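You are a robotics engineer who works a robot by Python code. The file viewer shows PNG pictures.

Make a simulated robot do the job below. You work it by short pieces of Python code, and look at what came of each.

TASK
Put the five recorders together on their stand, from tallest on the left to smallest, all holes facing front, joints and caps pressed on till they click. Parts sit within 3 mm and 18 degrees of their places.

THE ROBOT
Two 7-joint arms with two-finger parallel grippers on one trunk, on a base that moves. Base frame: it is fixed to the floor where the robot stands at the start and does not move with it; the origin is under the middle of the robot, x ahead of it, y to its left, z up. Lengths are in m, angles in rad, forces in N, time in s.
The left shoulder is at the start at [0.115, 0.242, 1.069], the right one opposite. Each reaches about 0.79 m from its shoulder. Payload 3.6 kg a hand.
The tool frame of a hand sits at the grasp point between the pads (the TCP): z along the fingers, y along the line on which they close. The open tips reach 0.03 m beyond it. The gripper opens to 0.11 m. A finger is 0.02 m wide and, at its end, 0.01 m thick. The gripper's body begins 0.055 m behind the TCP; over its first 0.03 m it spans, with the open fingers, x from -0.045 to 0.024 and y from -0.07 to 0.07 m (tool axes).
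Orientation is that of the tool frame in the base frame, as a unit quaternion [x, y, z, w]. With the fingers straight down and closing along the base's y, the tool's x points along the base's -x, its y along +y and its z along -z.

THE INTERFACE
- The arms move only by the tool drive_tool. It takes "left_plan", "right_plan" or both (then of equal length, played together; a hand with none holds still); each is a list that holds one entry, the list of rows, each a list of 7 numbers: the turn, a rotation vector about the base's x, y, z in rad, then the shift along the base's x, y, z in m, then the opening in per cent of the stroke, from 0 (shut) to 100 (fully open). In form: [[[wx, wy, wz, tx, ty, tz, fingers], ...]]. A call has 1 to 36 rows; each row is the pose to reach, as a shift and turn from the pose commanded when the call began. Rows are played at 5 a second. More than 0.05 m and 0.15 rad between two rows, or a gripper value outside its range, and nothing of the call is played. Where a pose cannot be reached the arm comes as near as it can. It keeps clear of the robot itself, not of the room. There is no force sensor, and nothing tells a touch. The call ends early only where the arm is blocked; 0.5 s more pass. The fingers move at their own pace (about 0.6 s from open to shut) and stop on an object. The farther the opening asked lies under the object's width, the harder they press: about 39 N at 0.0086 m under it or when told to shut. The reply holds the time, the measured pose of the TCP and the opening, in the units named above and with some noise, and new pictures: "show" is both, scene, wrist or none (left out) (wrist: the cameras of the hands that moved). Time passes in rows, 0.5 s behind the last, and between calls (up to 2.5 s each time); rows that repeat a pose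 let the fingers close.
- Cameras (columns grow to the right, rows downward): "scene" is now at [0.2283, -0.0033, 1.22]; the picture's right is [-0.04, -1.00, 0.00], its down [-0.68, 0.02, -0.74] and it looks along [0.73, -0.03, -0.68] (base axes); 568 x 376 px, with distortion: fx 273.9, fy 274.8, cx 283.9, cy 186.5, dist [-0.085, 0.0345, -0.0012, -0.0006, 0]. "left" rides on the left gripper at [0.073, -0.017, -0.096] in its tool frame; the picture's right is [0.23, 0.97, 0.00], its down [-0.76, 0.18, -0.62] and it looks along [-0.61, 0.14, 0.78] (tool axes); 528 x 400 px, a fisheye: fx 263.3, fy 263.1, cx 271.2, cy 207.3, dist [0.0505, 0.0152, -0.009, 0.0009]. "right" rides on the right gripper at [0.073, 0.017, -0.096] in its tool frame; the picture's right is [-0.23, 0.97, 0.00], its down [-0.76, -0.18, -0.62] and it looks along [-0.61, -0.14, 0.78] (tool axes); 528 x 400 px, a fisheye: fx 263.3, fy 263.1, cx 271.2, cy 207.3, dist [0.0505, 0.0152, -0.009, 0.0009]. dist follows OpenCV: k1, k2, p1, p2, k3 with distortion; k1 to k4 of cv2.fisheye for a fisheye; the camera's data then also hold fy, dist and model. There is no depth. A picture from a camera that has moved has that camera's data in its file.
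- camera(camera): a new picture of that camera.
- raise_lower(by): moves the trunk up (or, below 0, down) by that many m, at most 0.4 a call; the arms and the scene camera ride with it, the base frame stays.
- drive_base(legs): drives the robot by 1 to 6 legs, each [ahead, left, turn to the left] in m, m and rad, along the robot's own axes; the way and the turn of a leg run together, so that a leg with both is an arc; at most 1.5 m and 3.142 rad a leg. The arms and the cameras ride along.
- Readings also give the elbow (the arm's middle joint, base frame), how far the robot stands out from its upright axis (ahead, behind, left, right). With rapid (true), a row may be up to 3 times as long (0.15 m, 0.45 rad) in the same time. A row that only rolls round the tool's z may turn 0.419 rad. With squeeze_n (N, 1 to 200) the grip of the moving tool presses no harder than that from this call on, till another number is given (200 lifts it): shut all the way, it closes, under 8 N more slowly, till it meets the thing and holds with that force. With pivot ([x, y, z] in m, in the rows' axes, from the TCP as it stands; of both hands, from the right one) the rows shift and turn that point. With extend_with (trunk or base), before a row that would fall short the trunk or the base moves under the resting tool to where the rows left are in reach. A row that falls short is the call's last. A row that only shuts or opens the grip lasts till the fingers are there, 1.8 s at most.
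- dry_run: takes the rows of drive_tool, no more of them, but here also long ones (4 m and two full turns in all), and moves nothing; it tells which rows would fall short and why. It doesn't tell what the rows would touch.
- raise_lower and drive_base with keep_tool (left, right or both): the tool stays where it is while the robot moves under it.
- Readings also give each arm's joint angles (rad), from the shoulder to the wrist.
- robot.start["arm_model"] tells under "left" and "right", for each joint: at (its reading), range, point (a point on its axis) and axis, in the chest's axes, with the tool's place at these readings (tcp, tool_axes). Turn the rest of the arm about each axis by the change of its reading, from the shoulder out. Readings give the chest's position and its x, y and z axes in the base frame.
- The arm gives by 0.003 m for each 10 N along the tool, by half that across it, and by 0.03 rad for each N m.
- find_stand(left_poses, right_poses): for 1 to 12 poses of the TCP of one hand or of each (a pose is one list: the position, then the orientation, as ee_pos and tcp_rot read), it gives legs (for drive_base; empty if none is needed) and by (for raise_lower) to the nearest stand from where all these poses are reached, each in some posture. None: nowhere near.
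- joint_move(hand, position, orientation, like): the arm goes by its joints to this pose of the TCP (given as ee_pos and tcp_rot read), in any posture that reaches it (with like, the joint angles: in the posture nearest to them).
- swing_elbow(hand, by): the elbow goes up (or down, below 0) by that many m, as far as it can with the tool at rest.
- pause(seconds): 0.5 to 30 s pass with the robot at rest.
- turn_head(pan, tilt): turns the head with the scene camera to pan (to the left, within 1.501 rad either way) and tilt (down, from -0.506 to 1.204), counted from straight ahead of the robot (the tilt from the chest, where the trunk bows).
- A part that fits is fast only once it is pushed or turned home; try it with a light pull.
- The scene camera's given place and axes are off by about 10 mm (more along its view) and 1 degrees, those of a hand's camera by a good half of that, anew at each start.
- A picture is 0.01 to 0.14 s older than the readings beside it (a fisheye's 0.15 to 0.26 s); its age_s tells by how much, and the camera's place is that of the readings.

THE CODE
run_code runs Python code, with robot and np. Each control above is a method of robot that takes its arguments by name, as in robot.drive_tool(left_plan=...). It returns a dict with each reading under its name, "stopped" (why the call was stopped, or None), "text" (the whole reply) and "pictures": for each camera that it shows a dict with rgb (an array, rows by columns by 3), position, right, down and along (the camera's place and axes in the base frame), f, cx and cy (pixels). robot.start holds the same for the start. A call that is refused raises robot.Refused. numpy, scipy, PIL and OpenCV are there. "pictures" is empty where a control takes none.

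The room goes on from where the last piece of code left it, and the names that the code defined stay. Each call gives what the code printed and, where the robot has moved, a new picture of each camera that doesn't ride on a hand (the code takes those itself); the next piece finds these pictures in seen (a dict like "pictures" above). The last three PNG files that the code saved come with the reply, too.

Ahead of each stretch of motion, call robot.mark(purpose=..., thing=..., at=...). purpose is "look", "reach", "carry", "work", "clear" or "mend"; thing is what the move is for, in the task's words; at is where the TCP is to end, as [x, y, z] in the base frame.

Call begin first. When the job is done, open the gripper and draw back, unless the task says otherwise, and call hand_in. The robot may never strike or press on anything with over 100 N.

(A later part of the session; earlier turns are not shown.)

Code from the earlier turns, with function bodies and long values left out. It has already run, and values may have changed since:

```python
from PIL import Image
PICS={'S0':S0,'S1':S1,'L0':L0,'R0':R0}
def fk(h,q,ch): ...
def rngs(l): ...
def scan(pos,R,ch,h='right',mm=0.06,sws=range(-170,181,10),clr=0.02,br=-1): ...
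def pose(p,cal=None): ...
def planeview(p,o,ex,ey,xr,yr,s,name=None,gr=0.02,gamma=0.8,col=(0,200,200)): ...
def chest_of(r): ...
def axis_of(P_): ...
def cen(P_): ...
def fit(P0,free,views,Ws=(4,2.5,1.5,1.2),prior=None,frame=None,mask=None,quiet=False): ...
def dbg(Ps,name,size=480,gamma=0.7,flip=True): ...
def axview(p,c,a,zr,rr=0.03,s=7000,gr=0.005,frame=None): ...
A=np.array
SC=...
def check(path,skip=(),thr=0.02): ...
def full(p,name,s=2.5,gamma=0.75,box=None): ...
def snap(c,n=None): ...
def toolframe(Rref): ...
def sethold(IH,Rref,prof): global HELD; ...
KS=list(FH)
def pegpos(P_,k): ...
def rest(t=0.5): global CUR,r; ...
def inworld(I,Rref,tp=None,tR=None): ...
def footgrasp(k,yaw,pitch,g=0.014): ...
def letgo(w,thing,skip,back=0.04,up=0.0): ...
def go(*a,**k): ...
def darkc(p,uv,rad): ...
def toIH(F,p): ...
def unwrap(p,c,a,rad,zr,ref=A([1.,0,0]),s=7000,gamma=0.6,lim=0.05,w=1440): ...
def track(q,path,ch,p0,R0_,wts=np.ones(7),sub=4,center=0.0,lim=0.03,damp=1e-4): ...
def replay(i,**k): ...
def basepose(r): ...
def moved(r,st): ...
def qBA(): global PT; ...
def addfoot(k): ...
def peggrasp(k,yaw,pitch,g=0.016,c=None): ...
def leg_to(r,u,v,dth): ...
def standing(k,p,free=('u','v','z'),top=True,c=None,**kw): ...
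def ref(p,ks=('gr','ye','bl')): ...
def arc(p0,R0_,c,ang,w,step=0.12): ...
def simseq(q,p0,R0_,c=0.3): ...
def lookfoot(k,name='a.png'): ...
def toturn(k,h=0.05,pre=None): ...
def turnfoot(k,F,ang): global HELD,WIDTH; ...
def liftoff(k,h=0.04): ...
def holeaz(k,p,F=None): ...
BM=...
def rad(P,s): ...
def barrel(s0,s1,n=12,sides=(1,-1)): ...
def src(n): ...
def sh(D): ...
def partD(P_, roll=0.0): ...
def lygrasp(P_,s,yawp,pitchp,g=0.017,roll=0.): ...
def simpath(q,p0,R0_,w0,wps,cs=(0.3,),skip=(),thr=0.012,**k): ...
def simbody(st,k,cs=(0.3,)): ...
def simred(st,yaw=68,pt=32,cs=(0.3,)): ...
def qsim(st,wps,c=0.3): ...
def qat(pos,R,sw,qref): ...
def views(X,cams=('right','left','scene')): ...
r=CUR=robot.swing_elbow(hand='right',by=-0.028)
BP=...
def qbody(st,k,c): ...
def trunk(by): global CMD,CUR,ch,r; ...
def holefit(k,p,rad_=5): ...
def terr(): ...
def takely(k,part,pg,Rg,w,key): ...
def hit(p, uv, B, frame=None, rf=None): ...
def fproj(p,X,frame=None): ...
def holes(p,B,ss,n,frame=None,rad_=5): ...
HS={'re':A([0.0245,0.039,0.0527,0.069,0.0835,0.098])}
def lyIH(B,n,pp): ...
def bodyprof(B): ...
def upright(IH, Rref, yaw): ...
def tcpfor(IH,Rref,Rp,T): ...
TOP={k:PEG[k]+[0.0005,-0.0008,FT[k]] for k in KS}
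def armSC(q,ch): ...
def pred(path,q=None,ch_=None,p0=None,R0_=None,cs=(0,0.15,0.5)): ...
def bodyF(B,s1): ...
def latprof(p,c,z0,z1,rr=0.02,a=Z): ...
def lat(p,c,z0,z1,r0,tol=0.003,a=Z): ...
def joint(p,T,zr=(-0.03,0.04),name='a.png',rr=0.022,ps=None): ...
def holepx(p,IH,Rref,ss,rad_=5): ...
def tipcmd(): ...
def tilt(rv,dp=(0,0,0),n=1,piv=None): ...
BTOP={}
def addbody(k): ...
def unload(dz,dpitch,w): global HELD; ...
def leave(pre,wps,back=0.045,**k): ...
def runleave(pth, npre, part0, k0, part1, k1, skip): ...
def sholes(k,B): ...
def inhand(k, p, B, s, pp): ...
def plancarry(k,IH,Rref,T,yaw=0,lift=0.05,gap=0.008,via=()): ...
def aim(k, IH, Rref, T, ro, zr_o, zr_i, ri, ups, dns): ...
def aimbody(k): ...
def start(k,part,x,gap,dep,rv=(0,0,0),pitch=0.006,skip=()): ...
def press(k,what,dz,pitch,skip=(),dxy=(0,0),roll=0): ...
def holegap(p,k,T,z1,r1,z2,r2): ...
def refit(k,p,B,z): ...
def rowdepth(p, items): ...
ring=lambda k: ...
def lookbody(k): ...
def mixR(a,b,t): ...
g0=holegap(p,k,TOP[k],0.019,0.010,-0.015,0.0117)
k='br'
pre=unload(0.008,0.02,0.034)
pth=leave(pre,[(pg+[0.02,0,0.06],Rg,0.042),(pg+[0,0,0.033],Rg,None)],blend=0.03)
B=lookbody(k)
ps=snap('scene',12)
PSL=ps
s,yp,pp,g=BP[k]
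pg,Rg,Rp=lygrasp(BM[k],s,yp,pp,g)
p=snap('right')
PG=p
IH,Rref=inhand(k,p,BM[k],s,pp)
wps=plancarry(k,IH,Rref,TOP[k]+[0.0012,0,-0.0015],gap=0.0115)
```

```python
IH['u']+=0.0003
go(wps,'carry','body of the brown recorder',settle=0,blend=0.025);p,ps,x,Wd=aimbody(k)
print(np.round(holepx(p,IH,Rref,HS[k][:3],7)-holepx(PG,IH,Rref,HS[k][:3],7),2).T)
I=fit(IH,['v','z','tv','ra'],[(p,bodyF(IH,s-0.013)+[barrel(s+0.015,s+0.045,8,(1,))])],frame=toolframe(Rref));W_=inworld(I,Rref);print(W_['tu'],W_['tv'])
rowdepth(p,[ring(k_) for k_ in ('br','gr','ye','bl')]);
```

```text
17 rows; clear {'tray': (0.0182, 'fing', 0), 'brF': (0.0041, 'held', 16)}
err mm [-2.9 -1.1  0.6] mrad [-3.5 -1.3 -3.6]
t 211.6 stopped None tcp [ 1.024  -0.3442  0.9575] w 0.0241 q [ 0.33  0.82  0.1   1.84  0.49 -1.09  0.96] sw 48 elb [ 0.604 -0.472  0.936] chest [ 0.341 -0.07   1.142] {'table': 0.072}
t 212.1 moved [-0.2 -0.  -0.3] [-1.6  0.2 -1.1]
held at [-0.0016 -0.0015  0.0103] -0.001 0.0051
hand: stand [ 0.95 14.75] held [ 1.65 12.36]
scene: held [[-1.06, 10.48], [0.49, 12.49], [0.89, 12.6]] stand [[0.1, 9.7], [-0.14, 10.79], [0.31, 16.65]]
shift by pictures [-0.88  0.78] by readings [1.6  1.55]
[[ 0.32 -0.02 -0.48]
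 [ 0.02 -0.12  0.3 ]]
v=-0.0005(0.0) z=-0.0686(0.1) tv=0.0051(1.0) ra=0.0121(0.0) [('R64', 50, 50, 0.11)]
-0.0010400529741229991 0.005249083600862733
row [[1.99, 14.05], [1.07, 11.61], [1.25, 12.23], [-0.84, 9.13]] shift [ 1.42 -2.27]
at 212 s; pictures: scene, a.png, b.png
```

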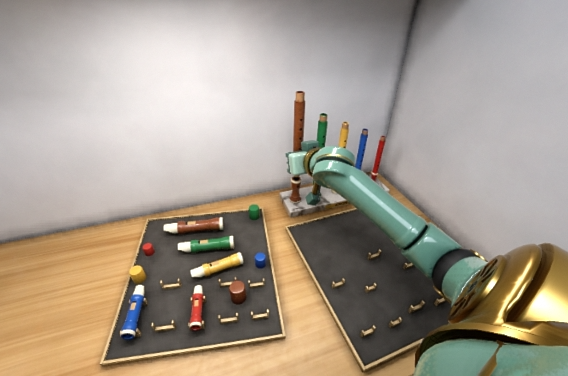

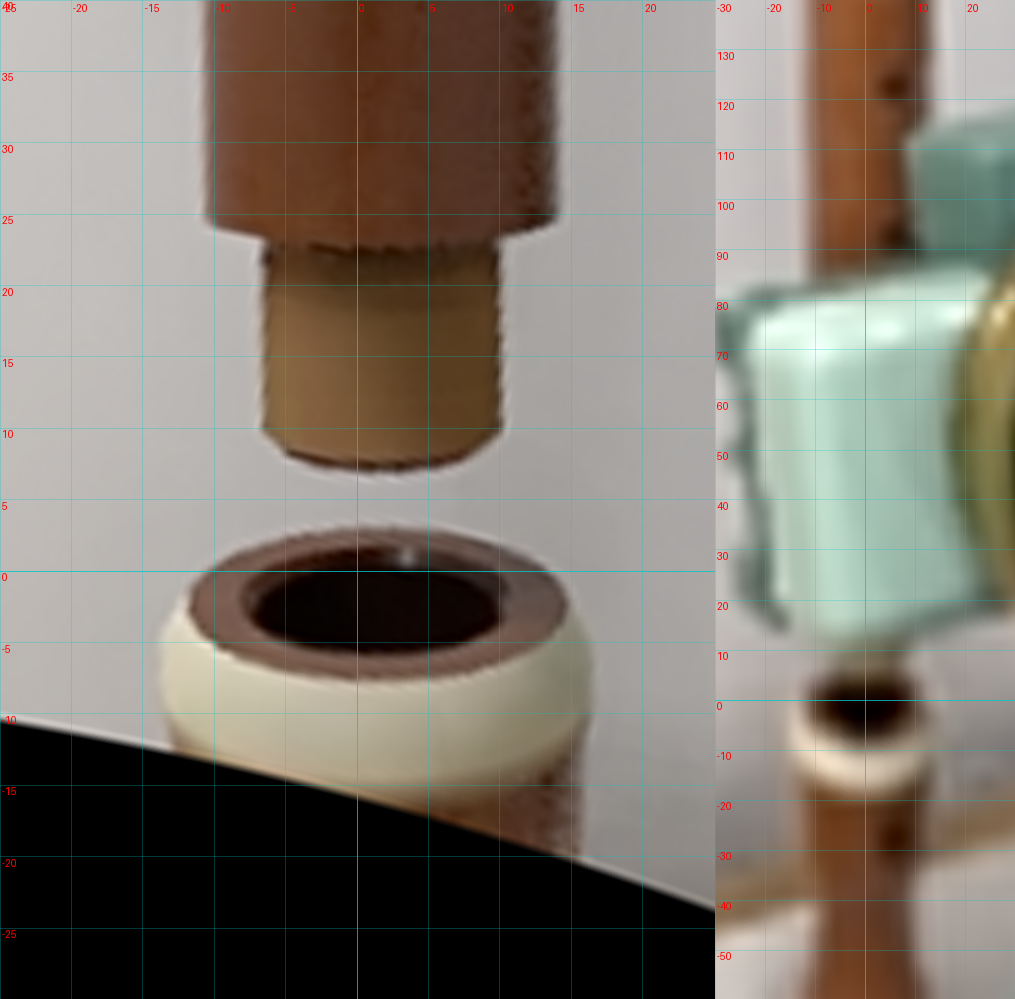

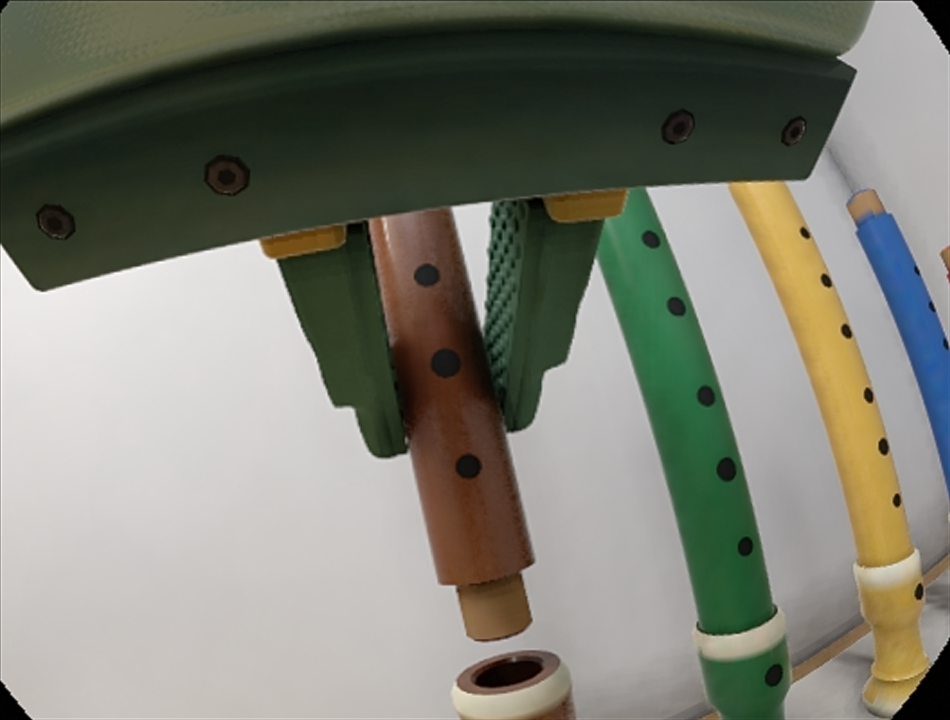

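```python
PG=p;IH=dict(I,ra=IH['ra']);IH.pop('_dbg');E0=terr();p=start(k,'body',(0.0014,0.0002),0.0113,0.006,rv=(0.004,0.001,0),pitch=0.005,skip=('brF',));joint(p,TOP[k])
```

```text
5 rows; clear {}
err mm [-2.5 -0.3  3.9] mrad [-5.3 -0.3 -5.2]
t 213.3 stopped None tcp [ 1.0263 -0.3435  0.9436] w 0.0241 q [ 0.32  0.81  0.08  1.8   0.47 -1.05  0.96] sw 47 elb [ 0.604 -0.465  0.931] chest [ 0.34  -0.07   1.142] {'table': 0.067}
t 213.8 moved [-0.4  0.4 -0.3] [ 0.1 -2.8  2.8]
give [0.3 1.2 3.3]
at 214 s; pictures: scene, a.png
```

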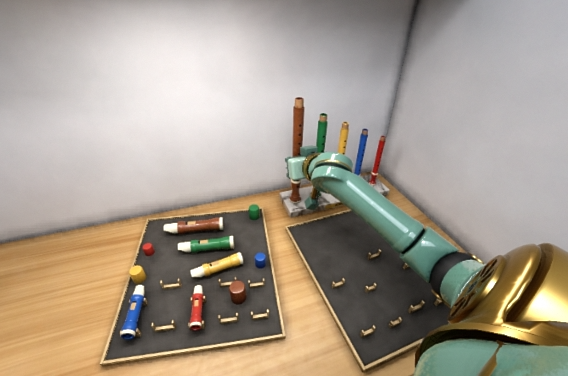

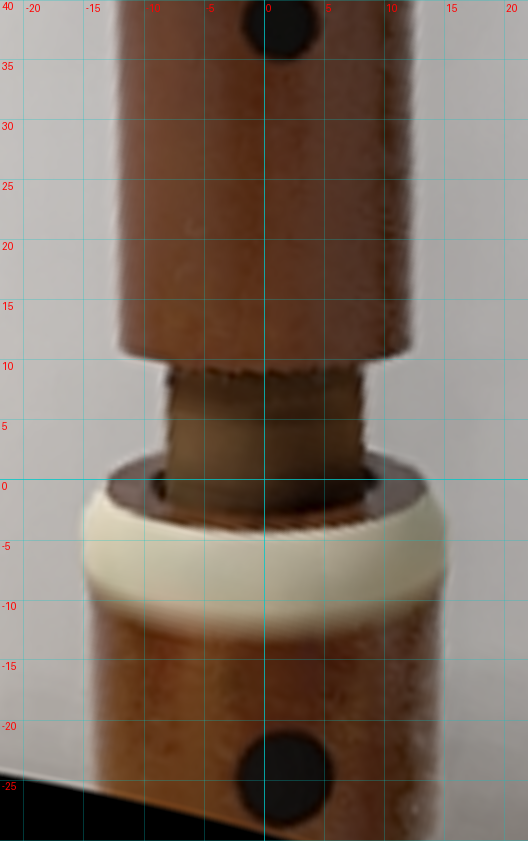

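```python
p=press(k,'joint of body and foot',0.012,0.010,skip=('brF',),roll=0.003);joint(p,TOP[k])
print(np.round(holepx(p,IH,Rref,HS[k][:3],7)-holepx(PG,IH,Rref,HS[k][:3],7),2).T)
```

```text
5 rows; clear {}
err mm [-1.6 -1.1  7.7] mrad [ -3.9 -13.8   5.4]
t 215.5 stopped None tcp [ 1.0279 -0.3445  0.9355] w 0.0241 q [ 0.31  0.8   0.08  1.79  0.45 -1.01  0.94] sw 48 elb [ 0.599 -0.467  0.927] chest [ 0.339 -0.072  1.143] {'table': 0.066}
t 216.0 moved [ 0.2 -0.2  0. ] [2.3 4.2 1.2]
give [ 1.8 -0.1  7.4] tilt 0.0064 -0.0052
[[-0.   -0.02  0.  ]
 [-0.05  0.01  0.02]]
at 216 s; pictures: scene, a.png
```

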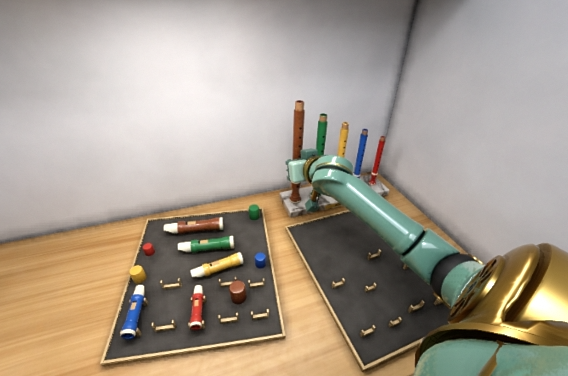

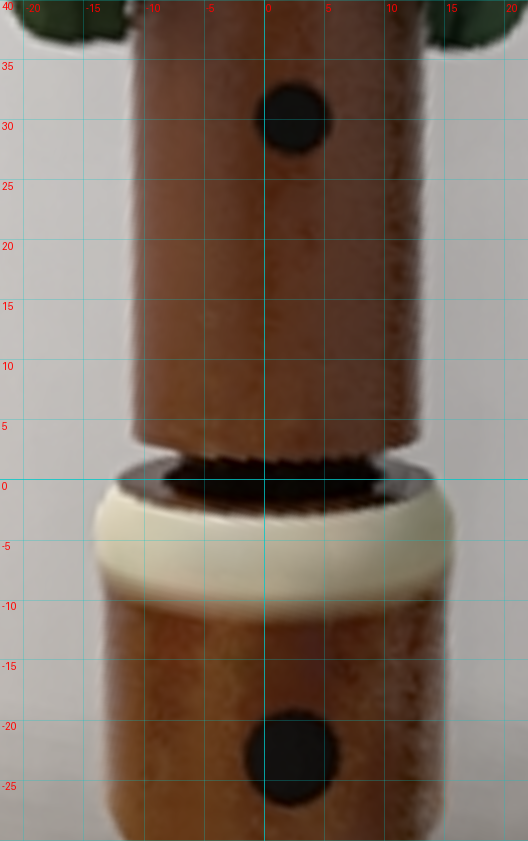

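```python
g0=holegap(p,k,TOP[k],0.0285,0.0123,-0.0205,0.0143)
p=press(k,'joint of body and foot',0.007,0.003,skip=('brF',),roll=-0.002);joint(p,TOP[k]);print(g0,holegap(p,k,TOP[k],0.025,0.0123,-0.0205,0.0143))
```

```text
3 rows; clear {}
err mm [-2.4 -0.  10.1] mrad [ -2.  -17.9   5.6]
t 216.8 stopped None tcp [ 1.0273 -0.3433  0.931 ] w 0.0241 q [ 0.3   0.79  0.08  1.78  0.44 -0.99  0.94] sw 48 elb [ 0.598 -0.47   0.928] chest [ 0.338 -0.07   1.142] {'table': 0.064}
t 217.3 moved [-0.1  0.  -0.1] [ 0.3 -1.7  2.6]
give [0.7 1.1 9.7] tilt -0.0006 -0.003
46.78 43.18
at 217 s; pictures: scene, a.png
```

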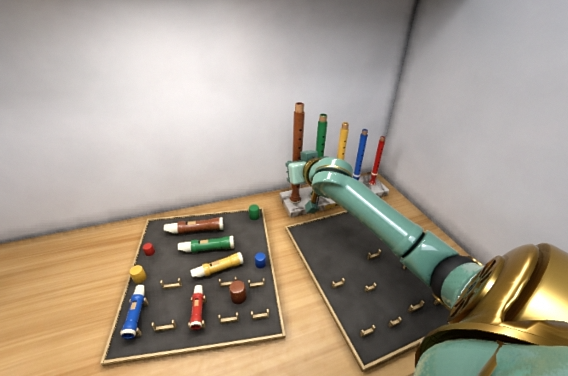

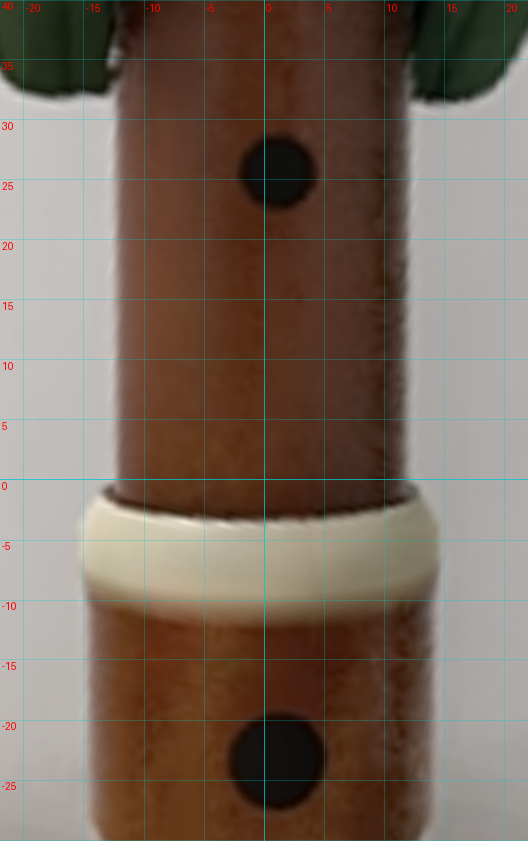

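```python
TOP['br']=A([1.0418,-0.3437,0.8776]);addbody('br')
print(views(A([0.88,-0.06,0.80]),('right','left'))[:12])
pl=snap('left');print(views(A([0.88,-0.06,0.80]),('left',)))
I1=planeview(PSL,A([0,0,0.802]),A([0,-1.,0]),A([1.,0,0]),(-0.16,0.26),(0.70,1.08),2400,None,gr=0.02)
I1.save('a.png');full(pl,'b.png',2.2)
```

```text
[(0.437, 'R30', [402.0, 199.0], [1.03, -0.46, 0.91]), (0.468, 'R26', [489.0, 165.0], [0.98, -0.51, 0.89]), (0.469, 'L2', [102.0, 51.0], [0.79, 0.18, 1.19]), (0.502, 'R14', [293.0, 205.0], [0.6, -0.48, 0.86]), (0.516, 'L1', [231.0, 210.0], [0.56, 0.03, 1.19]), (0.565, 'R17', [483.0, 171.0], [0.58, -0.53, 0.85]), (0.599, 'L0', [200.0, 261.0], [0.44, 0.12, 1.17]), (0.625, 'R32', [252.0, 274.0], [0.57, -0.6, 0.88]), (0.631, 'R31', [251.0, 263.0], [0.57, -0.6, 0.91])]
[(0.469, 'L2', [102.0, 51.0], [0.79, 0.18, 1.19]), (0.516, 'L1', [231.0, 210.0], [0.56, 0.03, 1.19]), (0.599, 'L0', [200.0, 261.0], [0.44, 0.12, 1.17]), (0.606, 'L3', [50.0, 27.0], [0.68, 0.29, 1.26])]
at 217 s; pictures: a.png, b.png
```

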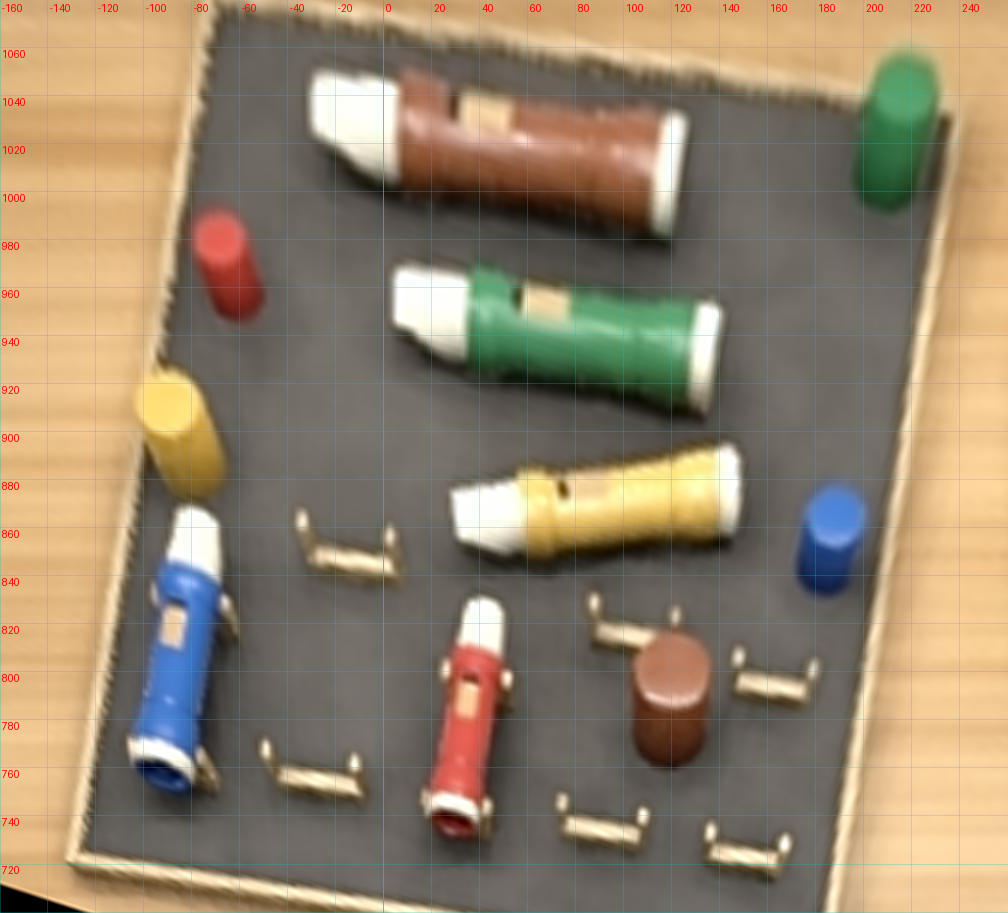

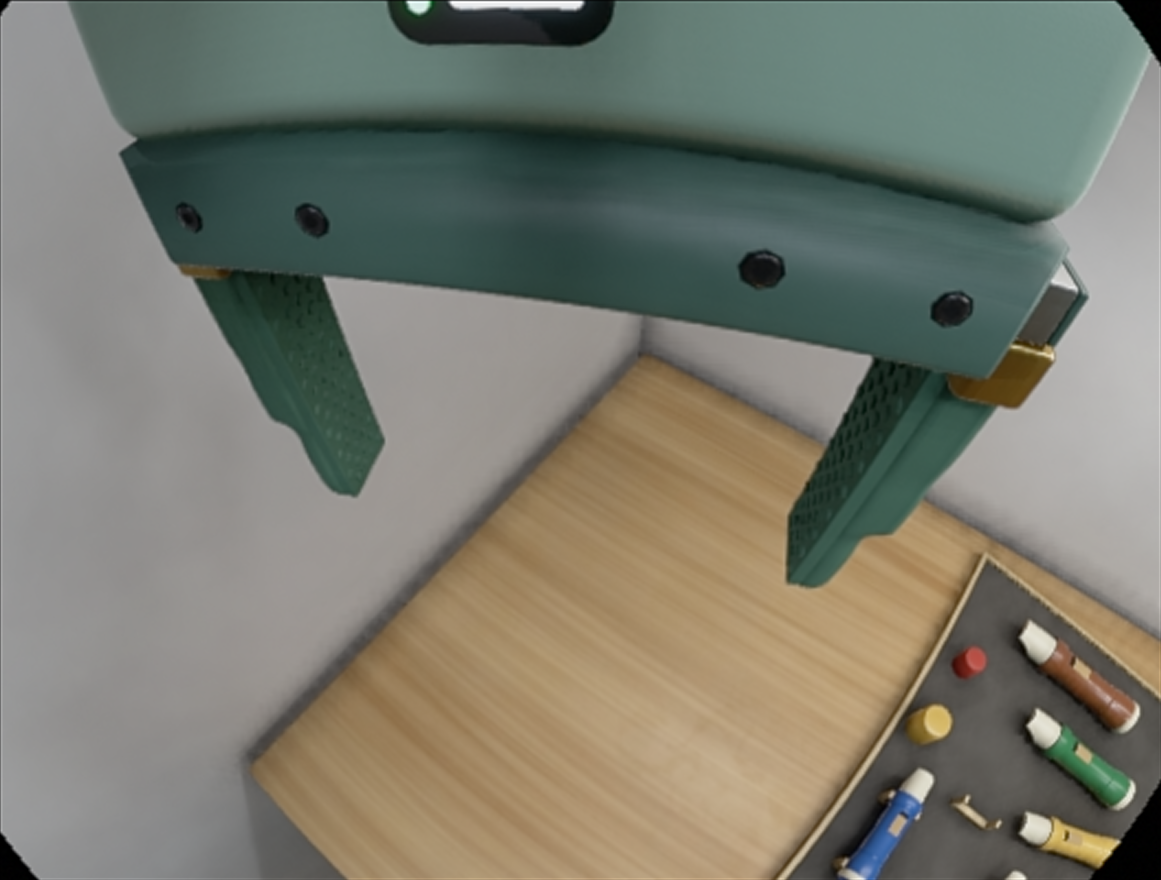

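```python
H0={'br':((1.007,-0.122),(1.033,0.030),0.804),'gr':((0.931,-0.137),(0.951,-0.004),0.802),'ye':((0.876,-0.146),(0.862,-0.029),0.80),'bl':((0.754,0.091),(0.861,0.076),0.806),'re':((0.736,-0.028),(0.825,-0.041),0.805)}
HM={}
for k,(a,b,z) in H0.items():
    dv=A(b)-A(a);L=np.linalg.norm(dv);sc={'br':1,'gr':.9,'ye':.8,'bl':.71,'re':.62}[k]
    HM[k]=dict(u=a[0],v=a[1],z=z,az=np.arctan2(dv[1],dv[0]),el=0.,L=L,rs=0.0182*sc,rm=0.0158*sc,rc=0.017*sc,rr=0.019*sc,sb=0.755*L)
def strip(k,names,s=4200,rr=0.026,name='a.png'):
    B=HM[k];return np.hstack([np.array(axview(PICS[n],cen(B),axis_of(B),(-0.015,0.165),rr=rr,s=s,gr=0.01)) for n in names])
nm=[PSL['name'],'L3','L1','L2'];print(nm)
Image.fromarray(np.hstack([strip('br',nm),strip('ye',nm)])).save('a.png');Image.fromarray(np.hstack([strip('bl',nm),strip('re',nm)])).save('b.png')
```

```text
['S16', 'L3', 'L1', 'L2']
at 217 s; pictures: a.png, b.png
```

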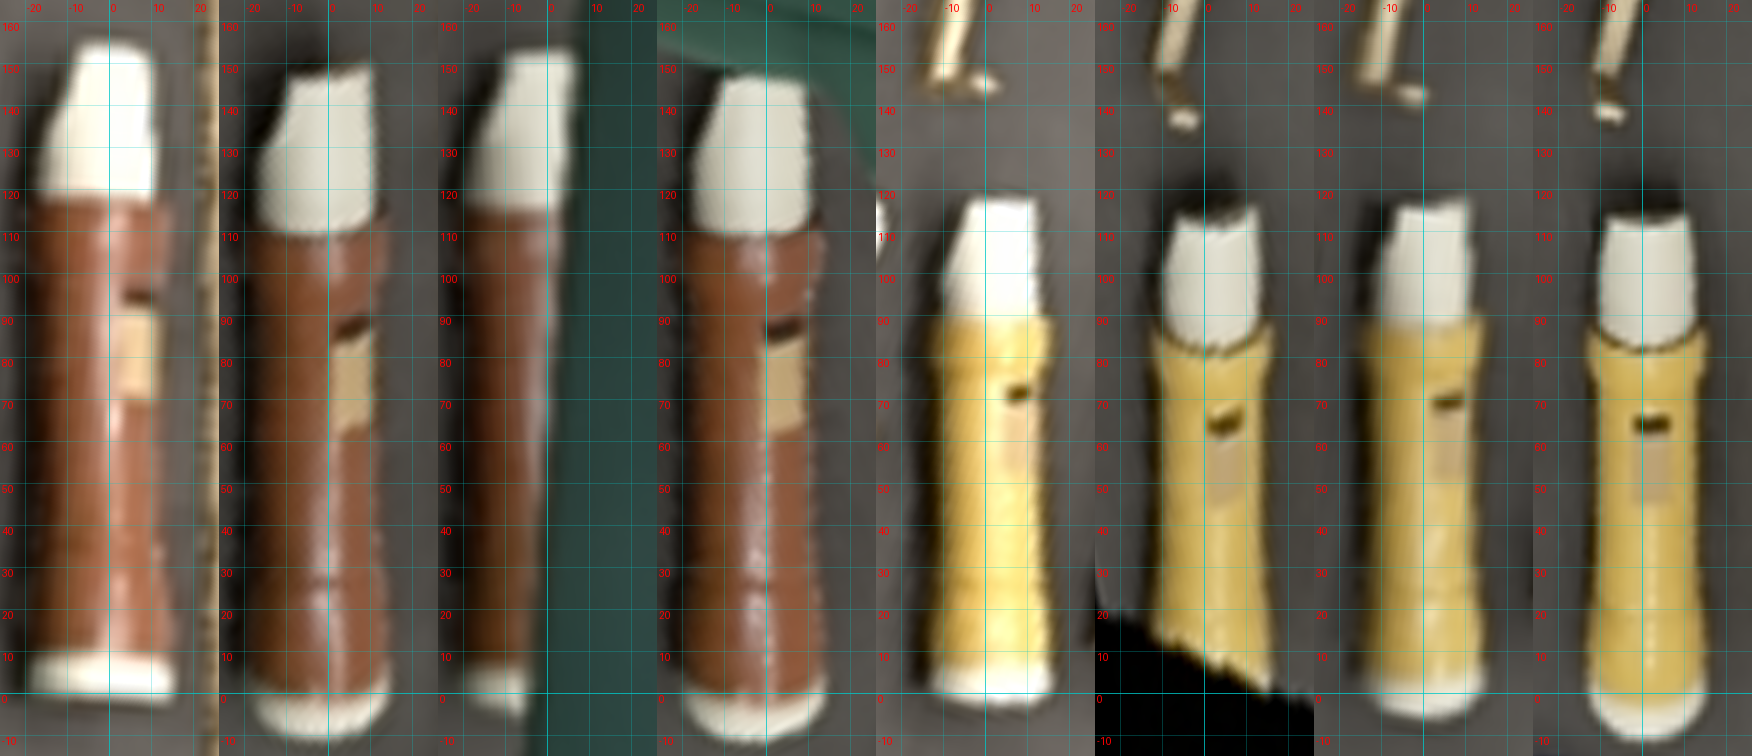

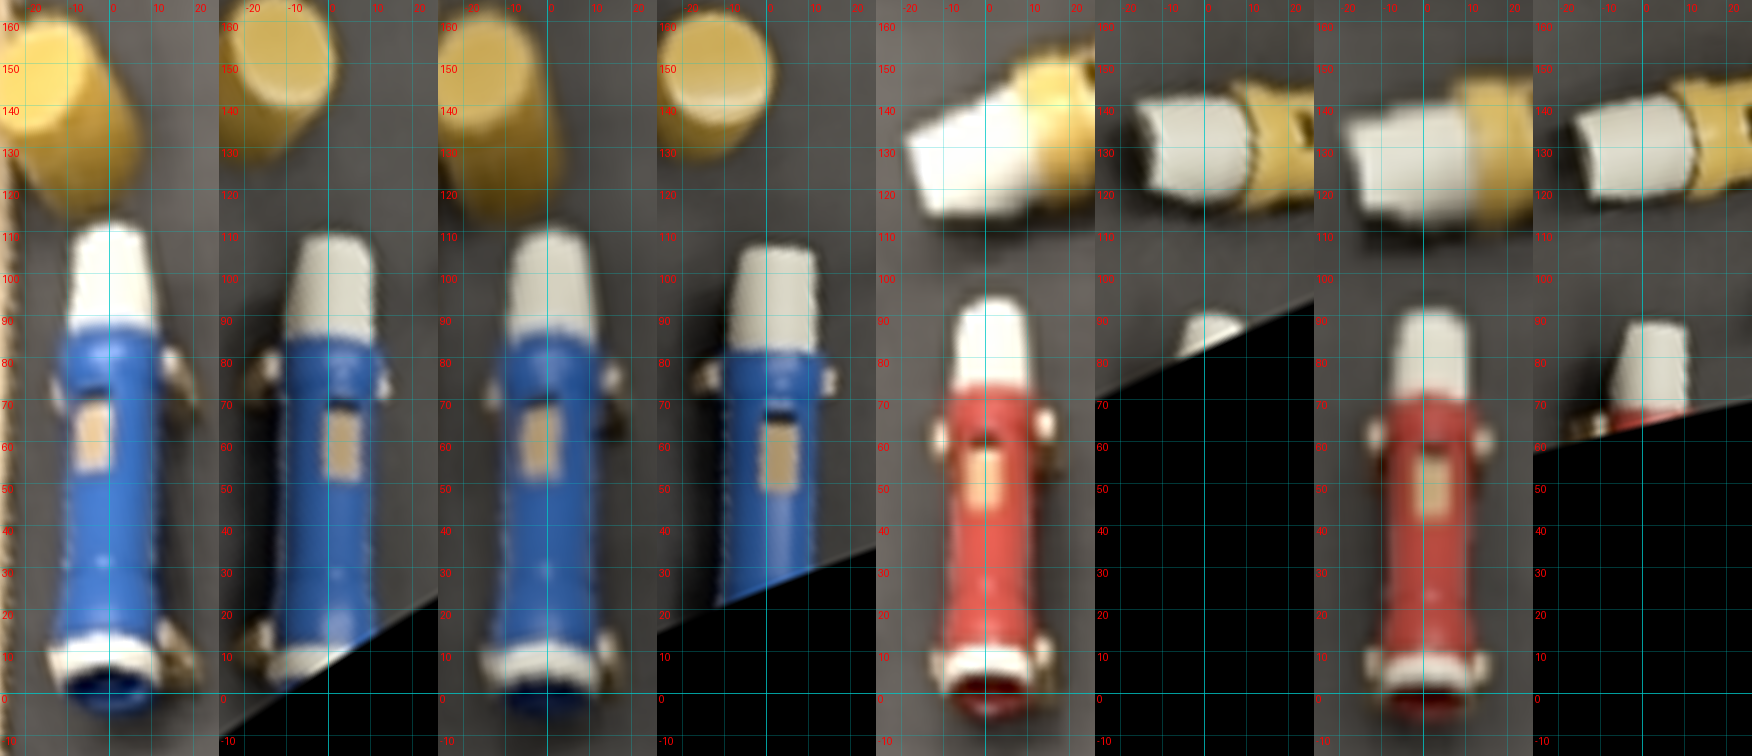

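```python
fr_=lambda f:(lambda P:f*P['L'])
headF=[('cyl',fr_(0.32),'rm',fr_(0.6),'rm',10),('cyl',fr_(0.08),'rs',fr_(0.16),'rs',4),('circ',fr_(0.058),'rs',-60,60,8),('circ',fr_(0.757),'rb',-55,55,8),('cyl',fr_(0.69),'rc',fr_(0.74),'rc',3)]
for k in KS:
    sc=HM[k]['L']/0.154;B=dict(HM[k],rm=0.0135*sc**0.75,rs=0.016*sc**0.75,rc=0.0155*sc**0.75,rb=0.0145*sc**0.75)
    if k=='br': B['u']-=0.003
    if k in('bl','re'): B['u']+=0.002;B['L']-=0.003
    vs=[PSL,PICS['L3'],PICS['L2']]+([PICS['L1']] if k!='br' else [])
    B=fit(B,['u','v','z','az','L','rm','rs','rc'],[(x,headF) for x in vs],Ws=(2,1.6,1.2));HM[k]=B
dbg([HM['br'],HM['ye'],HM['re']],'a.png',390)
CM={}
for k,(u,v,r_,h) in {'gr':(1.007,-0.208,0.0145,0.036),'bl':(0.845,-0.184,0.0118,0.028),'br':(0.781,-0.118,0.0155,0.040),'ye':(0.887,0.080,0.013,0.032),'re':(0.960,0.061,0.0102,0.024)}.items():
    CM[k]=dict(u=u-0.0075*(u-0.455)/0.5*2*0+0.0,v=v,z=0.787,tu=0.,tv=0.,r=r_,H=h)
    # centre of the top face in the scene picture
    x,y={'gr':(218,1042),'bl':(188,864),'br':(120,800),'ye':(-90,911),'re':(-68,980)}[k];X=A([y/1000,-x/1000,0.802]);o=pose(PSL)[0];Y=o+(X-o)*(o[2]-0.787-h)/(o[2]-0.802);CM[k].update(u=Y[0],v=Y[1])
capF=[('circ','H','r',90,270,12),('cyl',0.004,'r',lambda P:P['H']-0.004,'r',8),('circ',0,'r',-60,60,8)]
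for k in KS:
    vs=[PSL,PICS['L1'],PICS['L2'],PICS['L3'],PICS['S9']]+([PICS['R30'],PICS['R26']] if k in('bl','br') else [])
    CM[k]=fit(CM[k],['u','v','z','H','r'],[(x,capF) for x in vs],Ws=(2.5,1.6,1.2),prior={'z':(0.787,0.001)})
dbg([CM['br'],CM['gr'],CM['re']],'b.png',260)
```

```text
u=1.0030(0.4) v=-0.1232(0.3) z=0.8043(0.4) az=1.3784(4.1) L=0.1538(0.5) rm=0.0124(0.2) rs=0.0162(0.2) rc=0.0146(0.3) [('S16', 46, 50, 0.18), ('L3', 50, 50, 0.38), ('L2', 46, 50, 0.26)]
u=0.9317(0.3) v=-0.1370(0.2) z=0.8005(0.3) az=1.4149(3.5) L=0.1346(0.4) rm=0.0128(0.1) rs=0.0152(0.2) rc=0.0154(0.2) [('S16', 45, 50, 0.11), ('L3', 48, 50, 0.32), ('L2', 45, 50, 0.2), ('L1', 41, 50, 0.35)]
u=0.8771(0.2) v=-0.1451(0.3) z=0.8001(0.3) az=1.6899(3.8) L=0.1189(0.4) rm=0.0114(0.1) rs=0.0132(0.2) rc=0.0134(0.3) [('S16', 50, 50, 0.19), ('L3', 43, 50, 0.31), ('L2', 49, 50, 0.13), ('L1', 48, 50, 0.45)]
u=0.7558(0.3) v=0.0919(0.2) z=0.8060(0.2) az=-0.1695(3.4) L=0.1040(0.5) rm=0.0109(0.1) rs=0.0123(0.2) rc=0.0124(0.1) [('S16', 47, 50, 0.15), ('L3', 38, 50, 0.5), ('L2', 34, 50, 0.17), ('L1', 49, 50, 0.22)]
u=0.7355(0.4) v=-0.0290(0.2) z=0.8044(0.5) az=-0.1504(4.9) L=0.0889(0.6) rm=0.0094(0.1) rs=0.0107(0.2) rc=0.0107(0.2) [('S16', 46, 50, 0.16), ('L3', 0, 50, None), ('L2', 5, 50, 0.07), ('L1', 50, 50, 0.11)]
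u=0.7837(0.2) v=-0.1186(0.1) z=0.7873(0.3) H=0.0379(0.4) r=0.0155(0.1) [('S16', 36, 36, 0.19), ('L1', 33, 36, 0.39), ('L2', 0, 36, None), ('L3', 0, 36, None), ('S9', 35, 36, 0.11), ('R30', 36, 36, 0.3), ('R26', 0, 36, None)]
u=1.0222(0.3) v=-0.2132(0.2) z=0.7867(0.4) H=0.0321(0.5) r=0.0149(0.2) [('S16', 36, 36, 0.21), ('L1', 6, 36, 0.52), ('L2', 36, 36, 0.15), ('L3', 0, 36, None), ('S9', 36, 36, 0.11)]
u=0.8998(0.2) v=0.0855(0.1) z=0.7876(0.4) H=0.0260(0.5) r=0.0137(0.1) [('S16', 36, 36, 0.17), ('L1', 35, 36, 0.56), ('L2', 34, 36, 0.37), ('L3', 35, 36, 0.36), ('S9', 36, 36, 0.17)]
u=0.8549(0.1) v=-0.1857(0.1) z=0.7860(0.2) H=0.0270(0.3) r=0.0121(0.1) [('S16', 34, 36, 0.2), ('L1', 34, 36, 0.26), ('L2', 35, 36, 0.32), ('L3', 0, 36, None), ('S9', 34, 36, 0.09), ('R30', 31, 36, 0.47), ('R26', 20, 36, 0.15)]
u=0.9731(0.2) v=0.0666(0.1) z=0.7851(0.3) H=0.0230(0.4) r=0.0109(0.1) [('S16', 34, 36, 0.11), ('L1', 35, 36, 0.49), ('L2', 33, 36, 0.32), ('L3', 36, 36, 0.24), ('S9', 36, 36, 0.08)]
at 217 s; pictures: a.png, b.png
```

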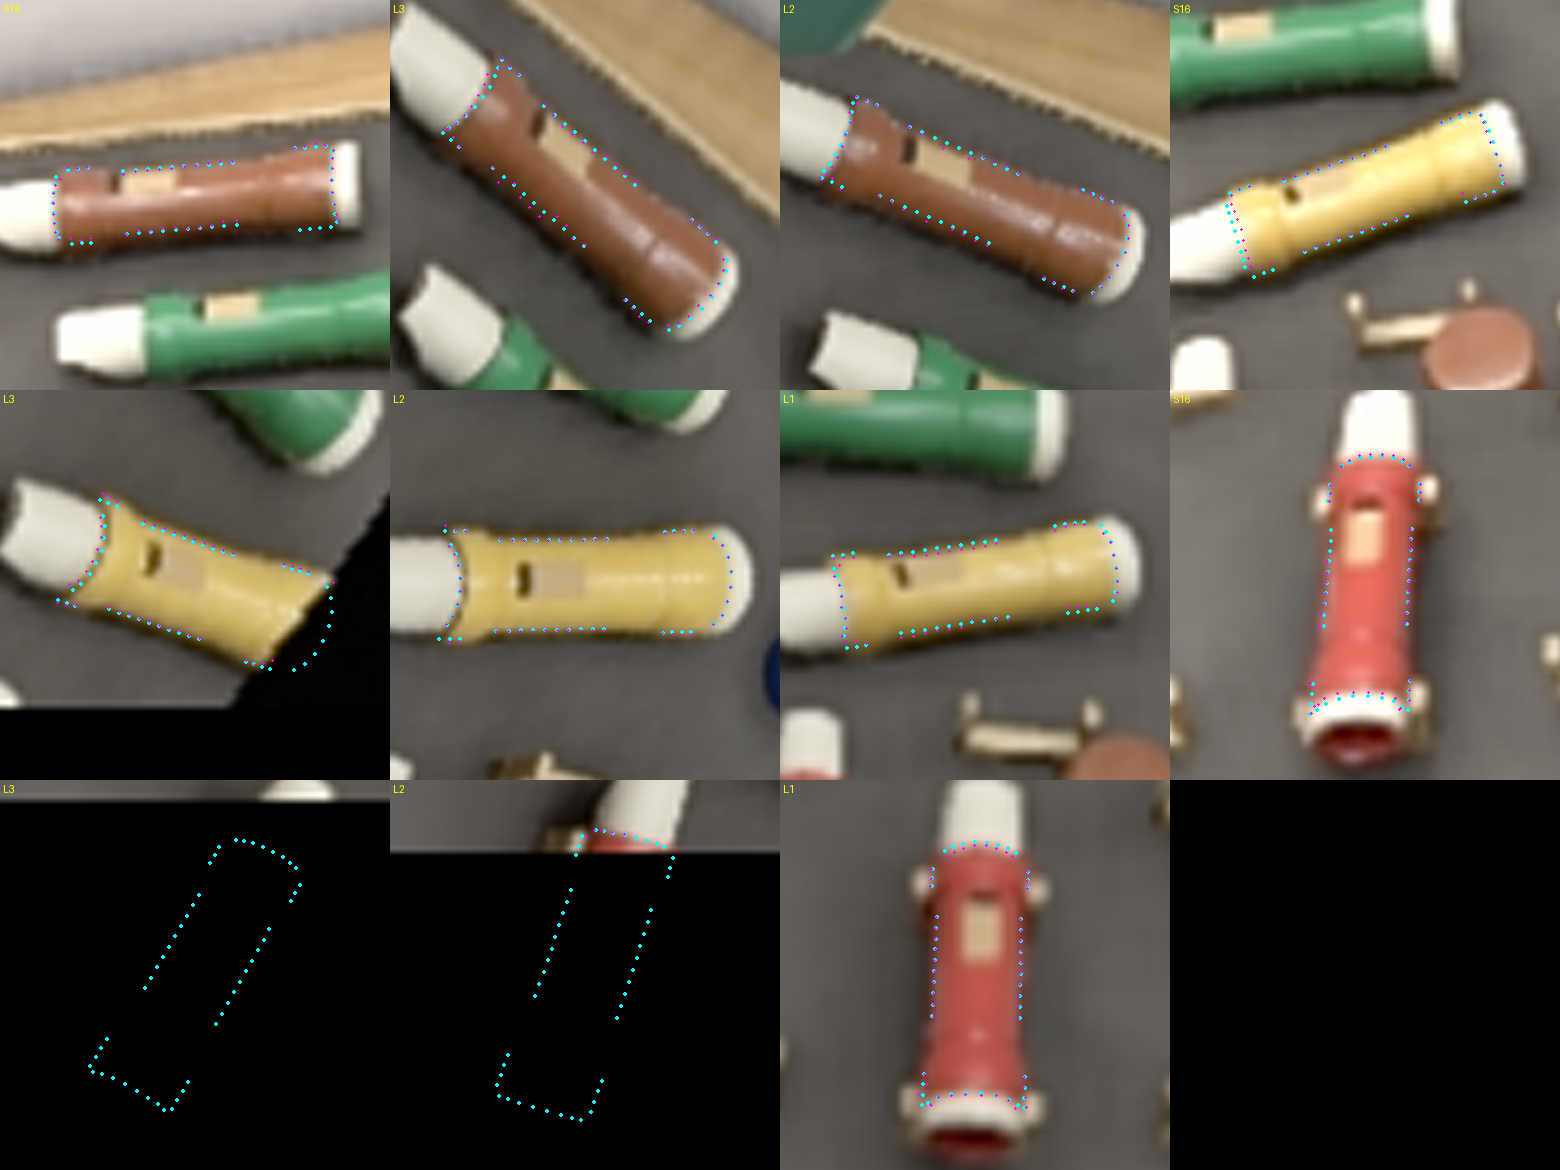

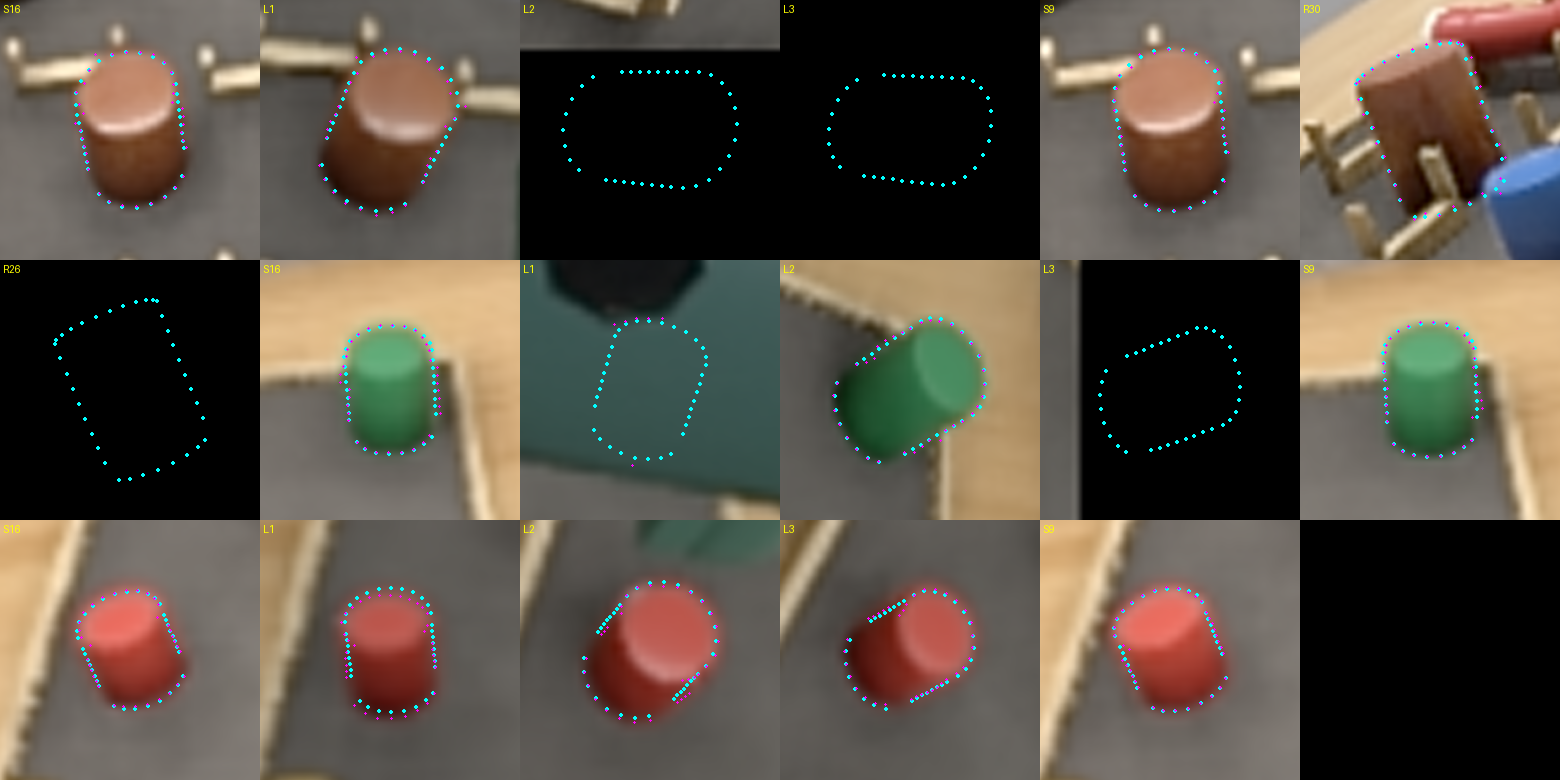

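```python
CM['ye']['H']=0.029;HM['br'].update(rm=0.0138,rc=0.016,u=1.002,z=0.8035)
for k in KS:
    B=HM[k];SC[k+'H']=(cen(B)+0.01*axis_of(B),cen(B)+(B['L']-0.01)*axis_of(B),B['rs']);C=CM[k];SC[k+'C']=(cen(C),cen(C)+[0,0,C['H']-0.3*C['r']],C['r'])
for n in ('post0','post1'): SC.pop(n)
o=pose(PSL)[0]
for i,(x,y) in enumerate([(-34,863),(3,856),(88,828),(122,823),(148,806),(179,801),(-49,768),(-12,762),(74,746),(109,740),(137,734),(167,729),(25,800),(52,797),(-66,828),(-94,831)]):
    X=A([y/1000,-x/1000,0.802]);Y=o+(X-o)*(o[2]-0.806)/(o[2]-0.802);SC['p%d'%i]=(A([Y[0],Y[1],0.787]),Y-[0,0,0.002],0.003)
print({k:np.round(v,4).tolist() for k,v in BTOP.items()})
ch=chest_of(CUR);S_=fk('right',CUR['right_joint angles'],ch)[2][1];print(S_)
for k in KS[::-1]:
    B=HM[k];s=0.43*B['L'] if k in('re','bl') else 0.40*B['L']
    for yp in (0,-8,-15):
        for pp in (75,83):
            pg,Rg,Rp=lygrasp(B,s,yp,pp,0.021);pl=BTOP[k]+[0,0,0.008+s]-0.021*Rp.as_matrix()[:,2]
            print(k,yp,pp,'D %.3f'%np.linalg.norm(pg-0.19*Rg.as_matrix()[:,2]-S_),rngs(scan(pg,Rg,ch)),'|',rngs(scan(pl,Rp,ch)),check([(pg,Rg,2*B['rm']+0.014)],skip=(k+'H',),thr=0.008),check([(pl,Rp,0.04)],thr=0.02))
```

```text
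{'re': [1.0432, -0.6152, 0.9653], 'bl': [1.043, -0.5472, 0.9998], 'gr': [1.0419, -0.4112, 1.0594], 'ye': [1.0426, -0.4794, 1.0292], 'br': [1.0418, -0.3437, 1.0914]}
[ 0.4544 -0.283   1.1387]
re 0 75 D 0.462 40..130 | -170..180 {'tray': (0.0064, 'held', 0), 'grH': (0.0009, 'held', 0), 'yeH': (-0.0046, 'held', 0), 'p12': (0.0025, 'held', 0), 'p13': (0.0022, 'held', 0)} {'right': (0.0148, 'body', 0), 'reB': (-0.0031, 'held', 0)}
re 0 83 D 0.440 40..130 | -170..180 {'tray': (0.0003, 'held', 0), 'yeH': (0.0071, 'held', 0), 'p12': (0.0043, 'held', 0), 'p13': (0.0048, 'held', 0)} {'right': (0.0148, 'body', 0), 'reB': (-0.0061, 'held', 0)}
re -8 75 D 0.481 50..130 | -170..130,150..180 {'tray': (0.0051, 'fing', 0), 'grH': (0.0007, 'held', 0), 'yeH': (-0.0046, 'held', 0), 'p12': (0.0016, 'held', 0), 'p13': (0.0036, 'held', 0)} {'reB': (-0.0031, 'held', 0)}
re -8 83 D 0.461 50..130 | -170..120,150..180 {'tray': (0.0005, 'held', 0), 'yeH': (0.0071, 'held', 0), 'p12': (0.0035, 'held', 0), 'p13': (0.0053, 'held', 0)} {'reB': (-0.0061, 'held', 0)}
re -15 75 D 0.499 60..140 | -170..140,170..180 {'tray': (0.0028, 'fing', 0), 'grH': (0.0003, 'held', 0), 'yeH': (-0.0046, 'held', 0), 'p12': (0.0013, 'held', 0), 'p13': (0.0044, 'held', 0)} {'reB': (-0.0031, 'held', 0)}
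re -15 83 D 0.480 60..140 | -170..130,160..180 {'tray': (0.001, 'held', 0), 'yeH': (0.0068, 'held', 0), 'p12': (0.0023, 'held', 0), 'p13': (0.0058, 'held', 0)} {'reB': (-0.0061, 'held', 0)}
bl 0 75 D 0.552 -10..130 | -170..130,150..180 {'tray': (0.0079, 'held', 0), 'yeC': (-0.0072, 'held', 0), 'reC': (0.0057, 'held', 0), 'p14': (0.0028, 'held', 0), 'p15': (0.0021, 'held', 0)} {'blB': (-0.0042, 'held', 0)}
bl 0 83 D 0.533 -10..140 | -170..120,150..180 {'tray': (0.0018, 'held', 0), 'yeC': (0.0012, 'held', 0), 'p14': (0.005, 'held', 0), 'p15': (0.0029, 'held', 0)} {'blB': (-0.0073, 'held', 0)}
bl -8 75 D 0.574 0..120 | -170..140,170..180 {'tray': (0.0067, 'fing', 0), 'yeC': (-0.0094, 'held', 0), 'reC': (0.0043, 'held', 0), 'p14': (0.0043, 'held', 0), 'p15': (0.0004, 'held', 0)} {'blB': (-0.0042, 'held', 0)}
bl -8 83 D 0.557 0..140 | -170..130,160..180 {'tray': (0.0021, 'held', 0), 'yeC': (-0.0013, 'held', 0), 'p14': (0.0055, 'held', 0), 'p15': (0.0025, 'held', 0)} {'blB': (-0.0073, 'held', 0)}
bl -15 75 D 0.594 0..120 | -170..150,170..180 {'tray': (0.0044, 'fing', 0), 'yeC': (-0.0109, 'held', 0), 'reC': (0.0031, 'held', 0), 'p14': (0.0041, 'held', 0), 'p15': (-0.0011, 'held', 0)} {'blB': (-0.0042, 'held', 0)}
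bl -15 83 D 0.579 0..130 | -170..140,170..180 {'tray': (0.0026, 'held', 0), 'yeC': (-0.0036, 'held', 0), 'p14': (0.0061, 'held', 0), 'p15': (0.0024, 'held', 0)} {'blB': (-0.0073, 'held', 0)}
ye 0 75 D 0.494 -20..-20,50..130 | -170..140,160..180 {'tray': (0.0021, 'held', 0), 'blH': (-0.0026, 'held', 0), 'p0': (0.0055, 'held', 0), 'p1': (0.001, 'held', 0)} {'yeB': (-0.0053, 'held', 0)}
ye 0 83 D 0.482 -20..-20,40..130 | -170..130,160..180 {'tray': (-0.004, 'held', 0)} {'yeB': (-0.0083, 'held', 0)}
ye -8 75 D 0.470 -20..-10,40..130 | -170..150,180..180 {'tray': (0.0009, 'fing', 0), 'blH': (-0.0029, 'held', 0), 'p0': (0.0056, 'held', 0), 'p1': (0.0011, 'held', 0)} {'yeB': (-0.0053, 'held', 0)}
ye -8 83 D 0.457 -20..-10,20..130 | -170..140,170..180 {'tray': (-0.0038, 'held', 0)} {'yeB': (-0.0083, 'held', 0)}
ye -15 75 D 0.450 -20..-20,20..130 | -170..150,180..180 {'tray': (-0.0015, 'fing', 0), 'blH': (-0.0029, 'held', 0), 'p0': (0.0057, 'held', 0), 'p1': (0.0012, 'held', 0)} {'yeB': (-0.0053, 'held', 0)}
ye -15 83 D 0.436 30..130 | -170..150 {'tray': (-0.0032, 'held', 0)} {'yeB': (-0.0083, 'held', 0)}
gr 0 75 D 0.571 -140..-140,-40..140 | -170..150,180..180 {'tray': (0.0025, 'held', 0), 'reC': (-0.0034, 'held', 0)} {'grB': (-0.0056, 'held', 0)}
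gr 0 83 D 0.554 -140..-140,-40..140 | -170..140 {'tray': (-0.0036, 'held', 0)} {'grB': (-0.0081, 'held', 0)}
gr -8 75 D 0.550 -30..140 | -170..150 {'tray': (0.0013, 'fing', 0), 'reC': (-0.0024, 'held', 0)} {'grB': (-0.0056, 'held', 0)}
gr -8 83 D 0.531 -30..130 | -170..150 {'tray': (-0.0034, 'held', 0)} {'grB': (-0.0081, 'held', 0)}
gr -15 75 D 0.533 -20..140 | -160..150 {'tray': (-0.0011, 'fing', 0), 'reC': (-0.0015, 'held', 0)} {'grB': (-0.0056, 'held', 0)}
gr -15 83 D 0.513 -20..130 | -160..150 {'tray': (-0.0029, 'held', 0)} {'grB': (-0.0081, 'held', 0)}
br 0 75 D 0.646 - | -160..140 {'tray': (0.0055, 'held', 0)} {'brB': (-0.0006, 'held', 0)}
br 0 83 D 0.628 - | -160..-110,-80..150 {'tray': (-0.0006, 'held', 0)} {'brB': (-0.0018, 'held', 0)}
br -8 75 D 0.624 - | -160..-130,-70..140 {'tray': (0.0043, 'fing', 0)} {'brB': (-0.0006, 'held', 0)}
br -8 83 D 0.605 - | -160..-130,-60..150 {'tray': (-0.0004, 'held', 0)} {'brB': (-0.0018, 'held', 0)}
br -15 75 D 0.607 - | -150..-130,-60..140 {'tray': (0.0019, 'fing', 0)} {'brB': (-0.0006, 'held', 0)}
br -15 83 D 0.587 -140..-110,-70..140 | -150..-130,-50..140 {'tray': (0.0001, 'held', 0)} {'brB': (-0.0018, 'held', 0)}
at 217 s; pictures: none, as the robot has not moved
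```

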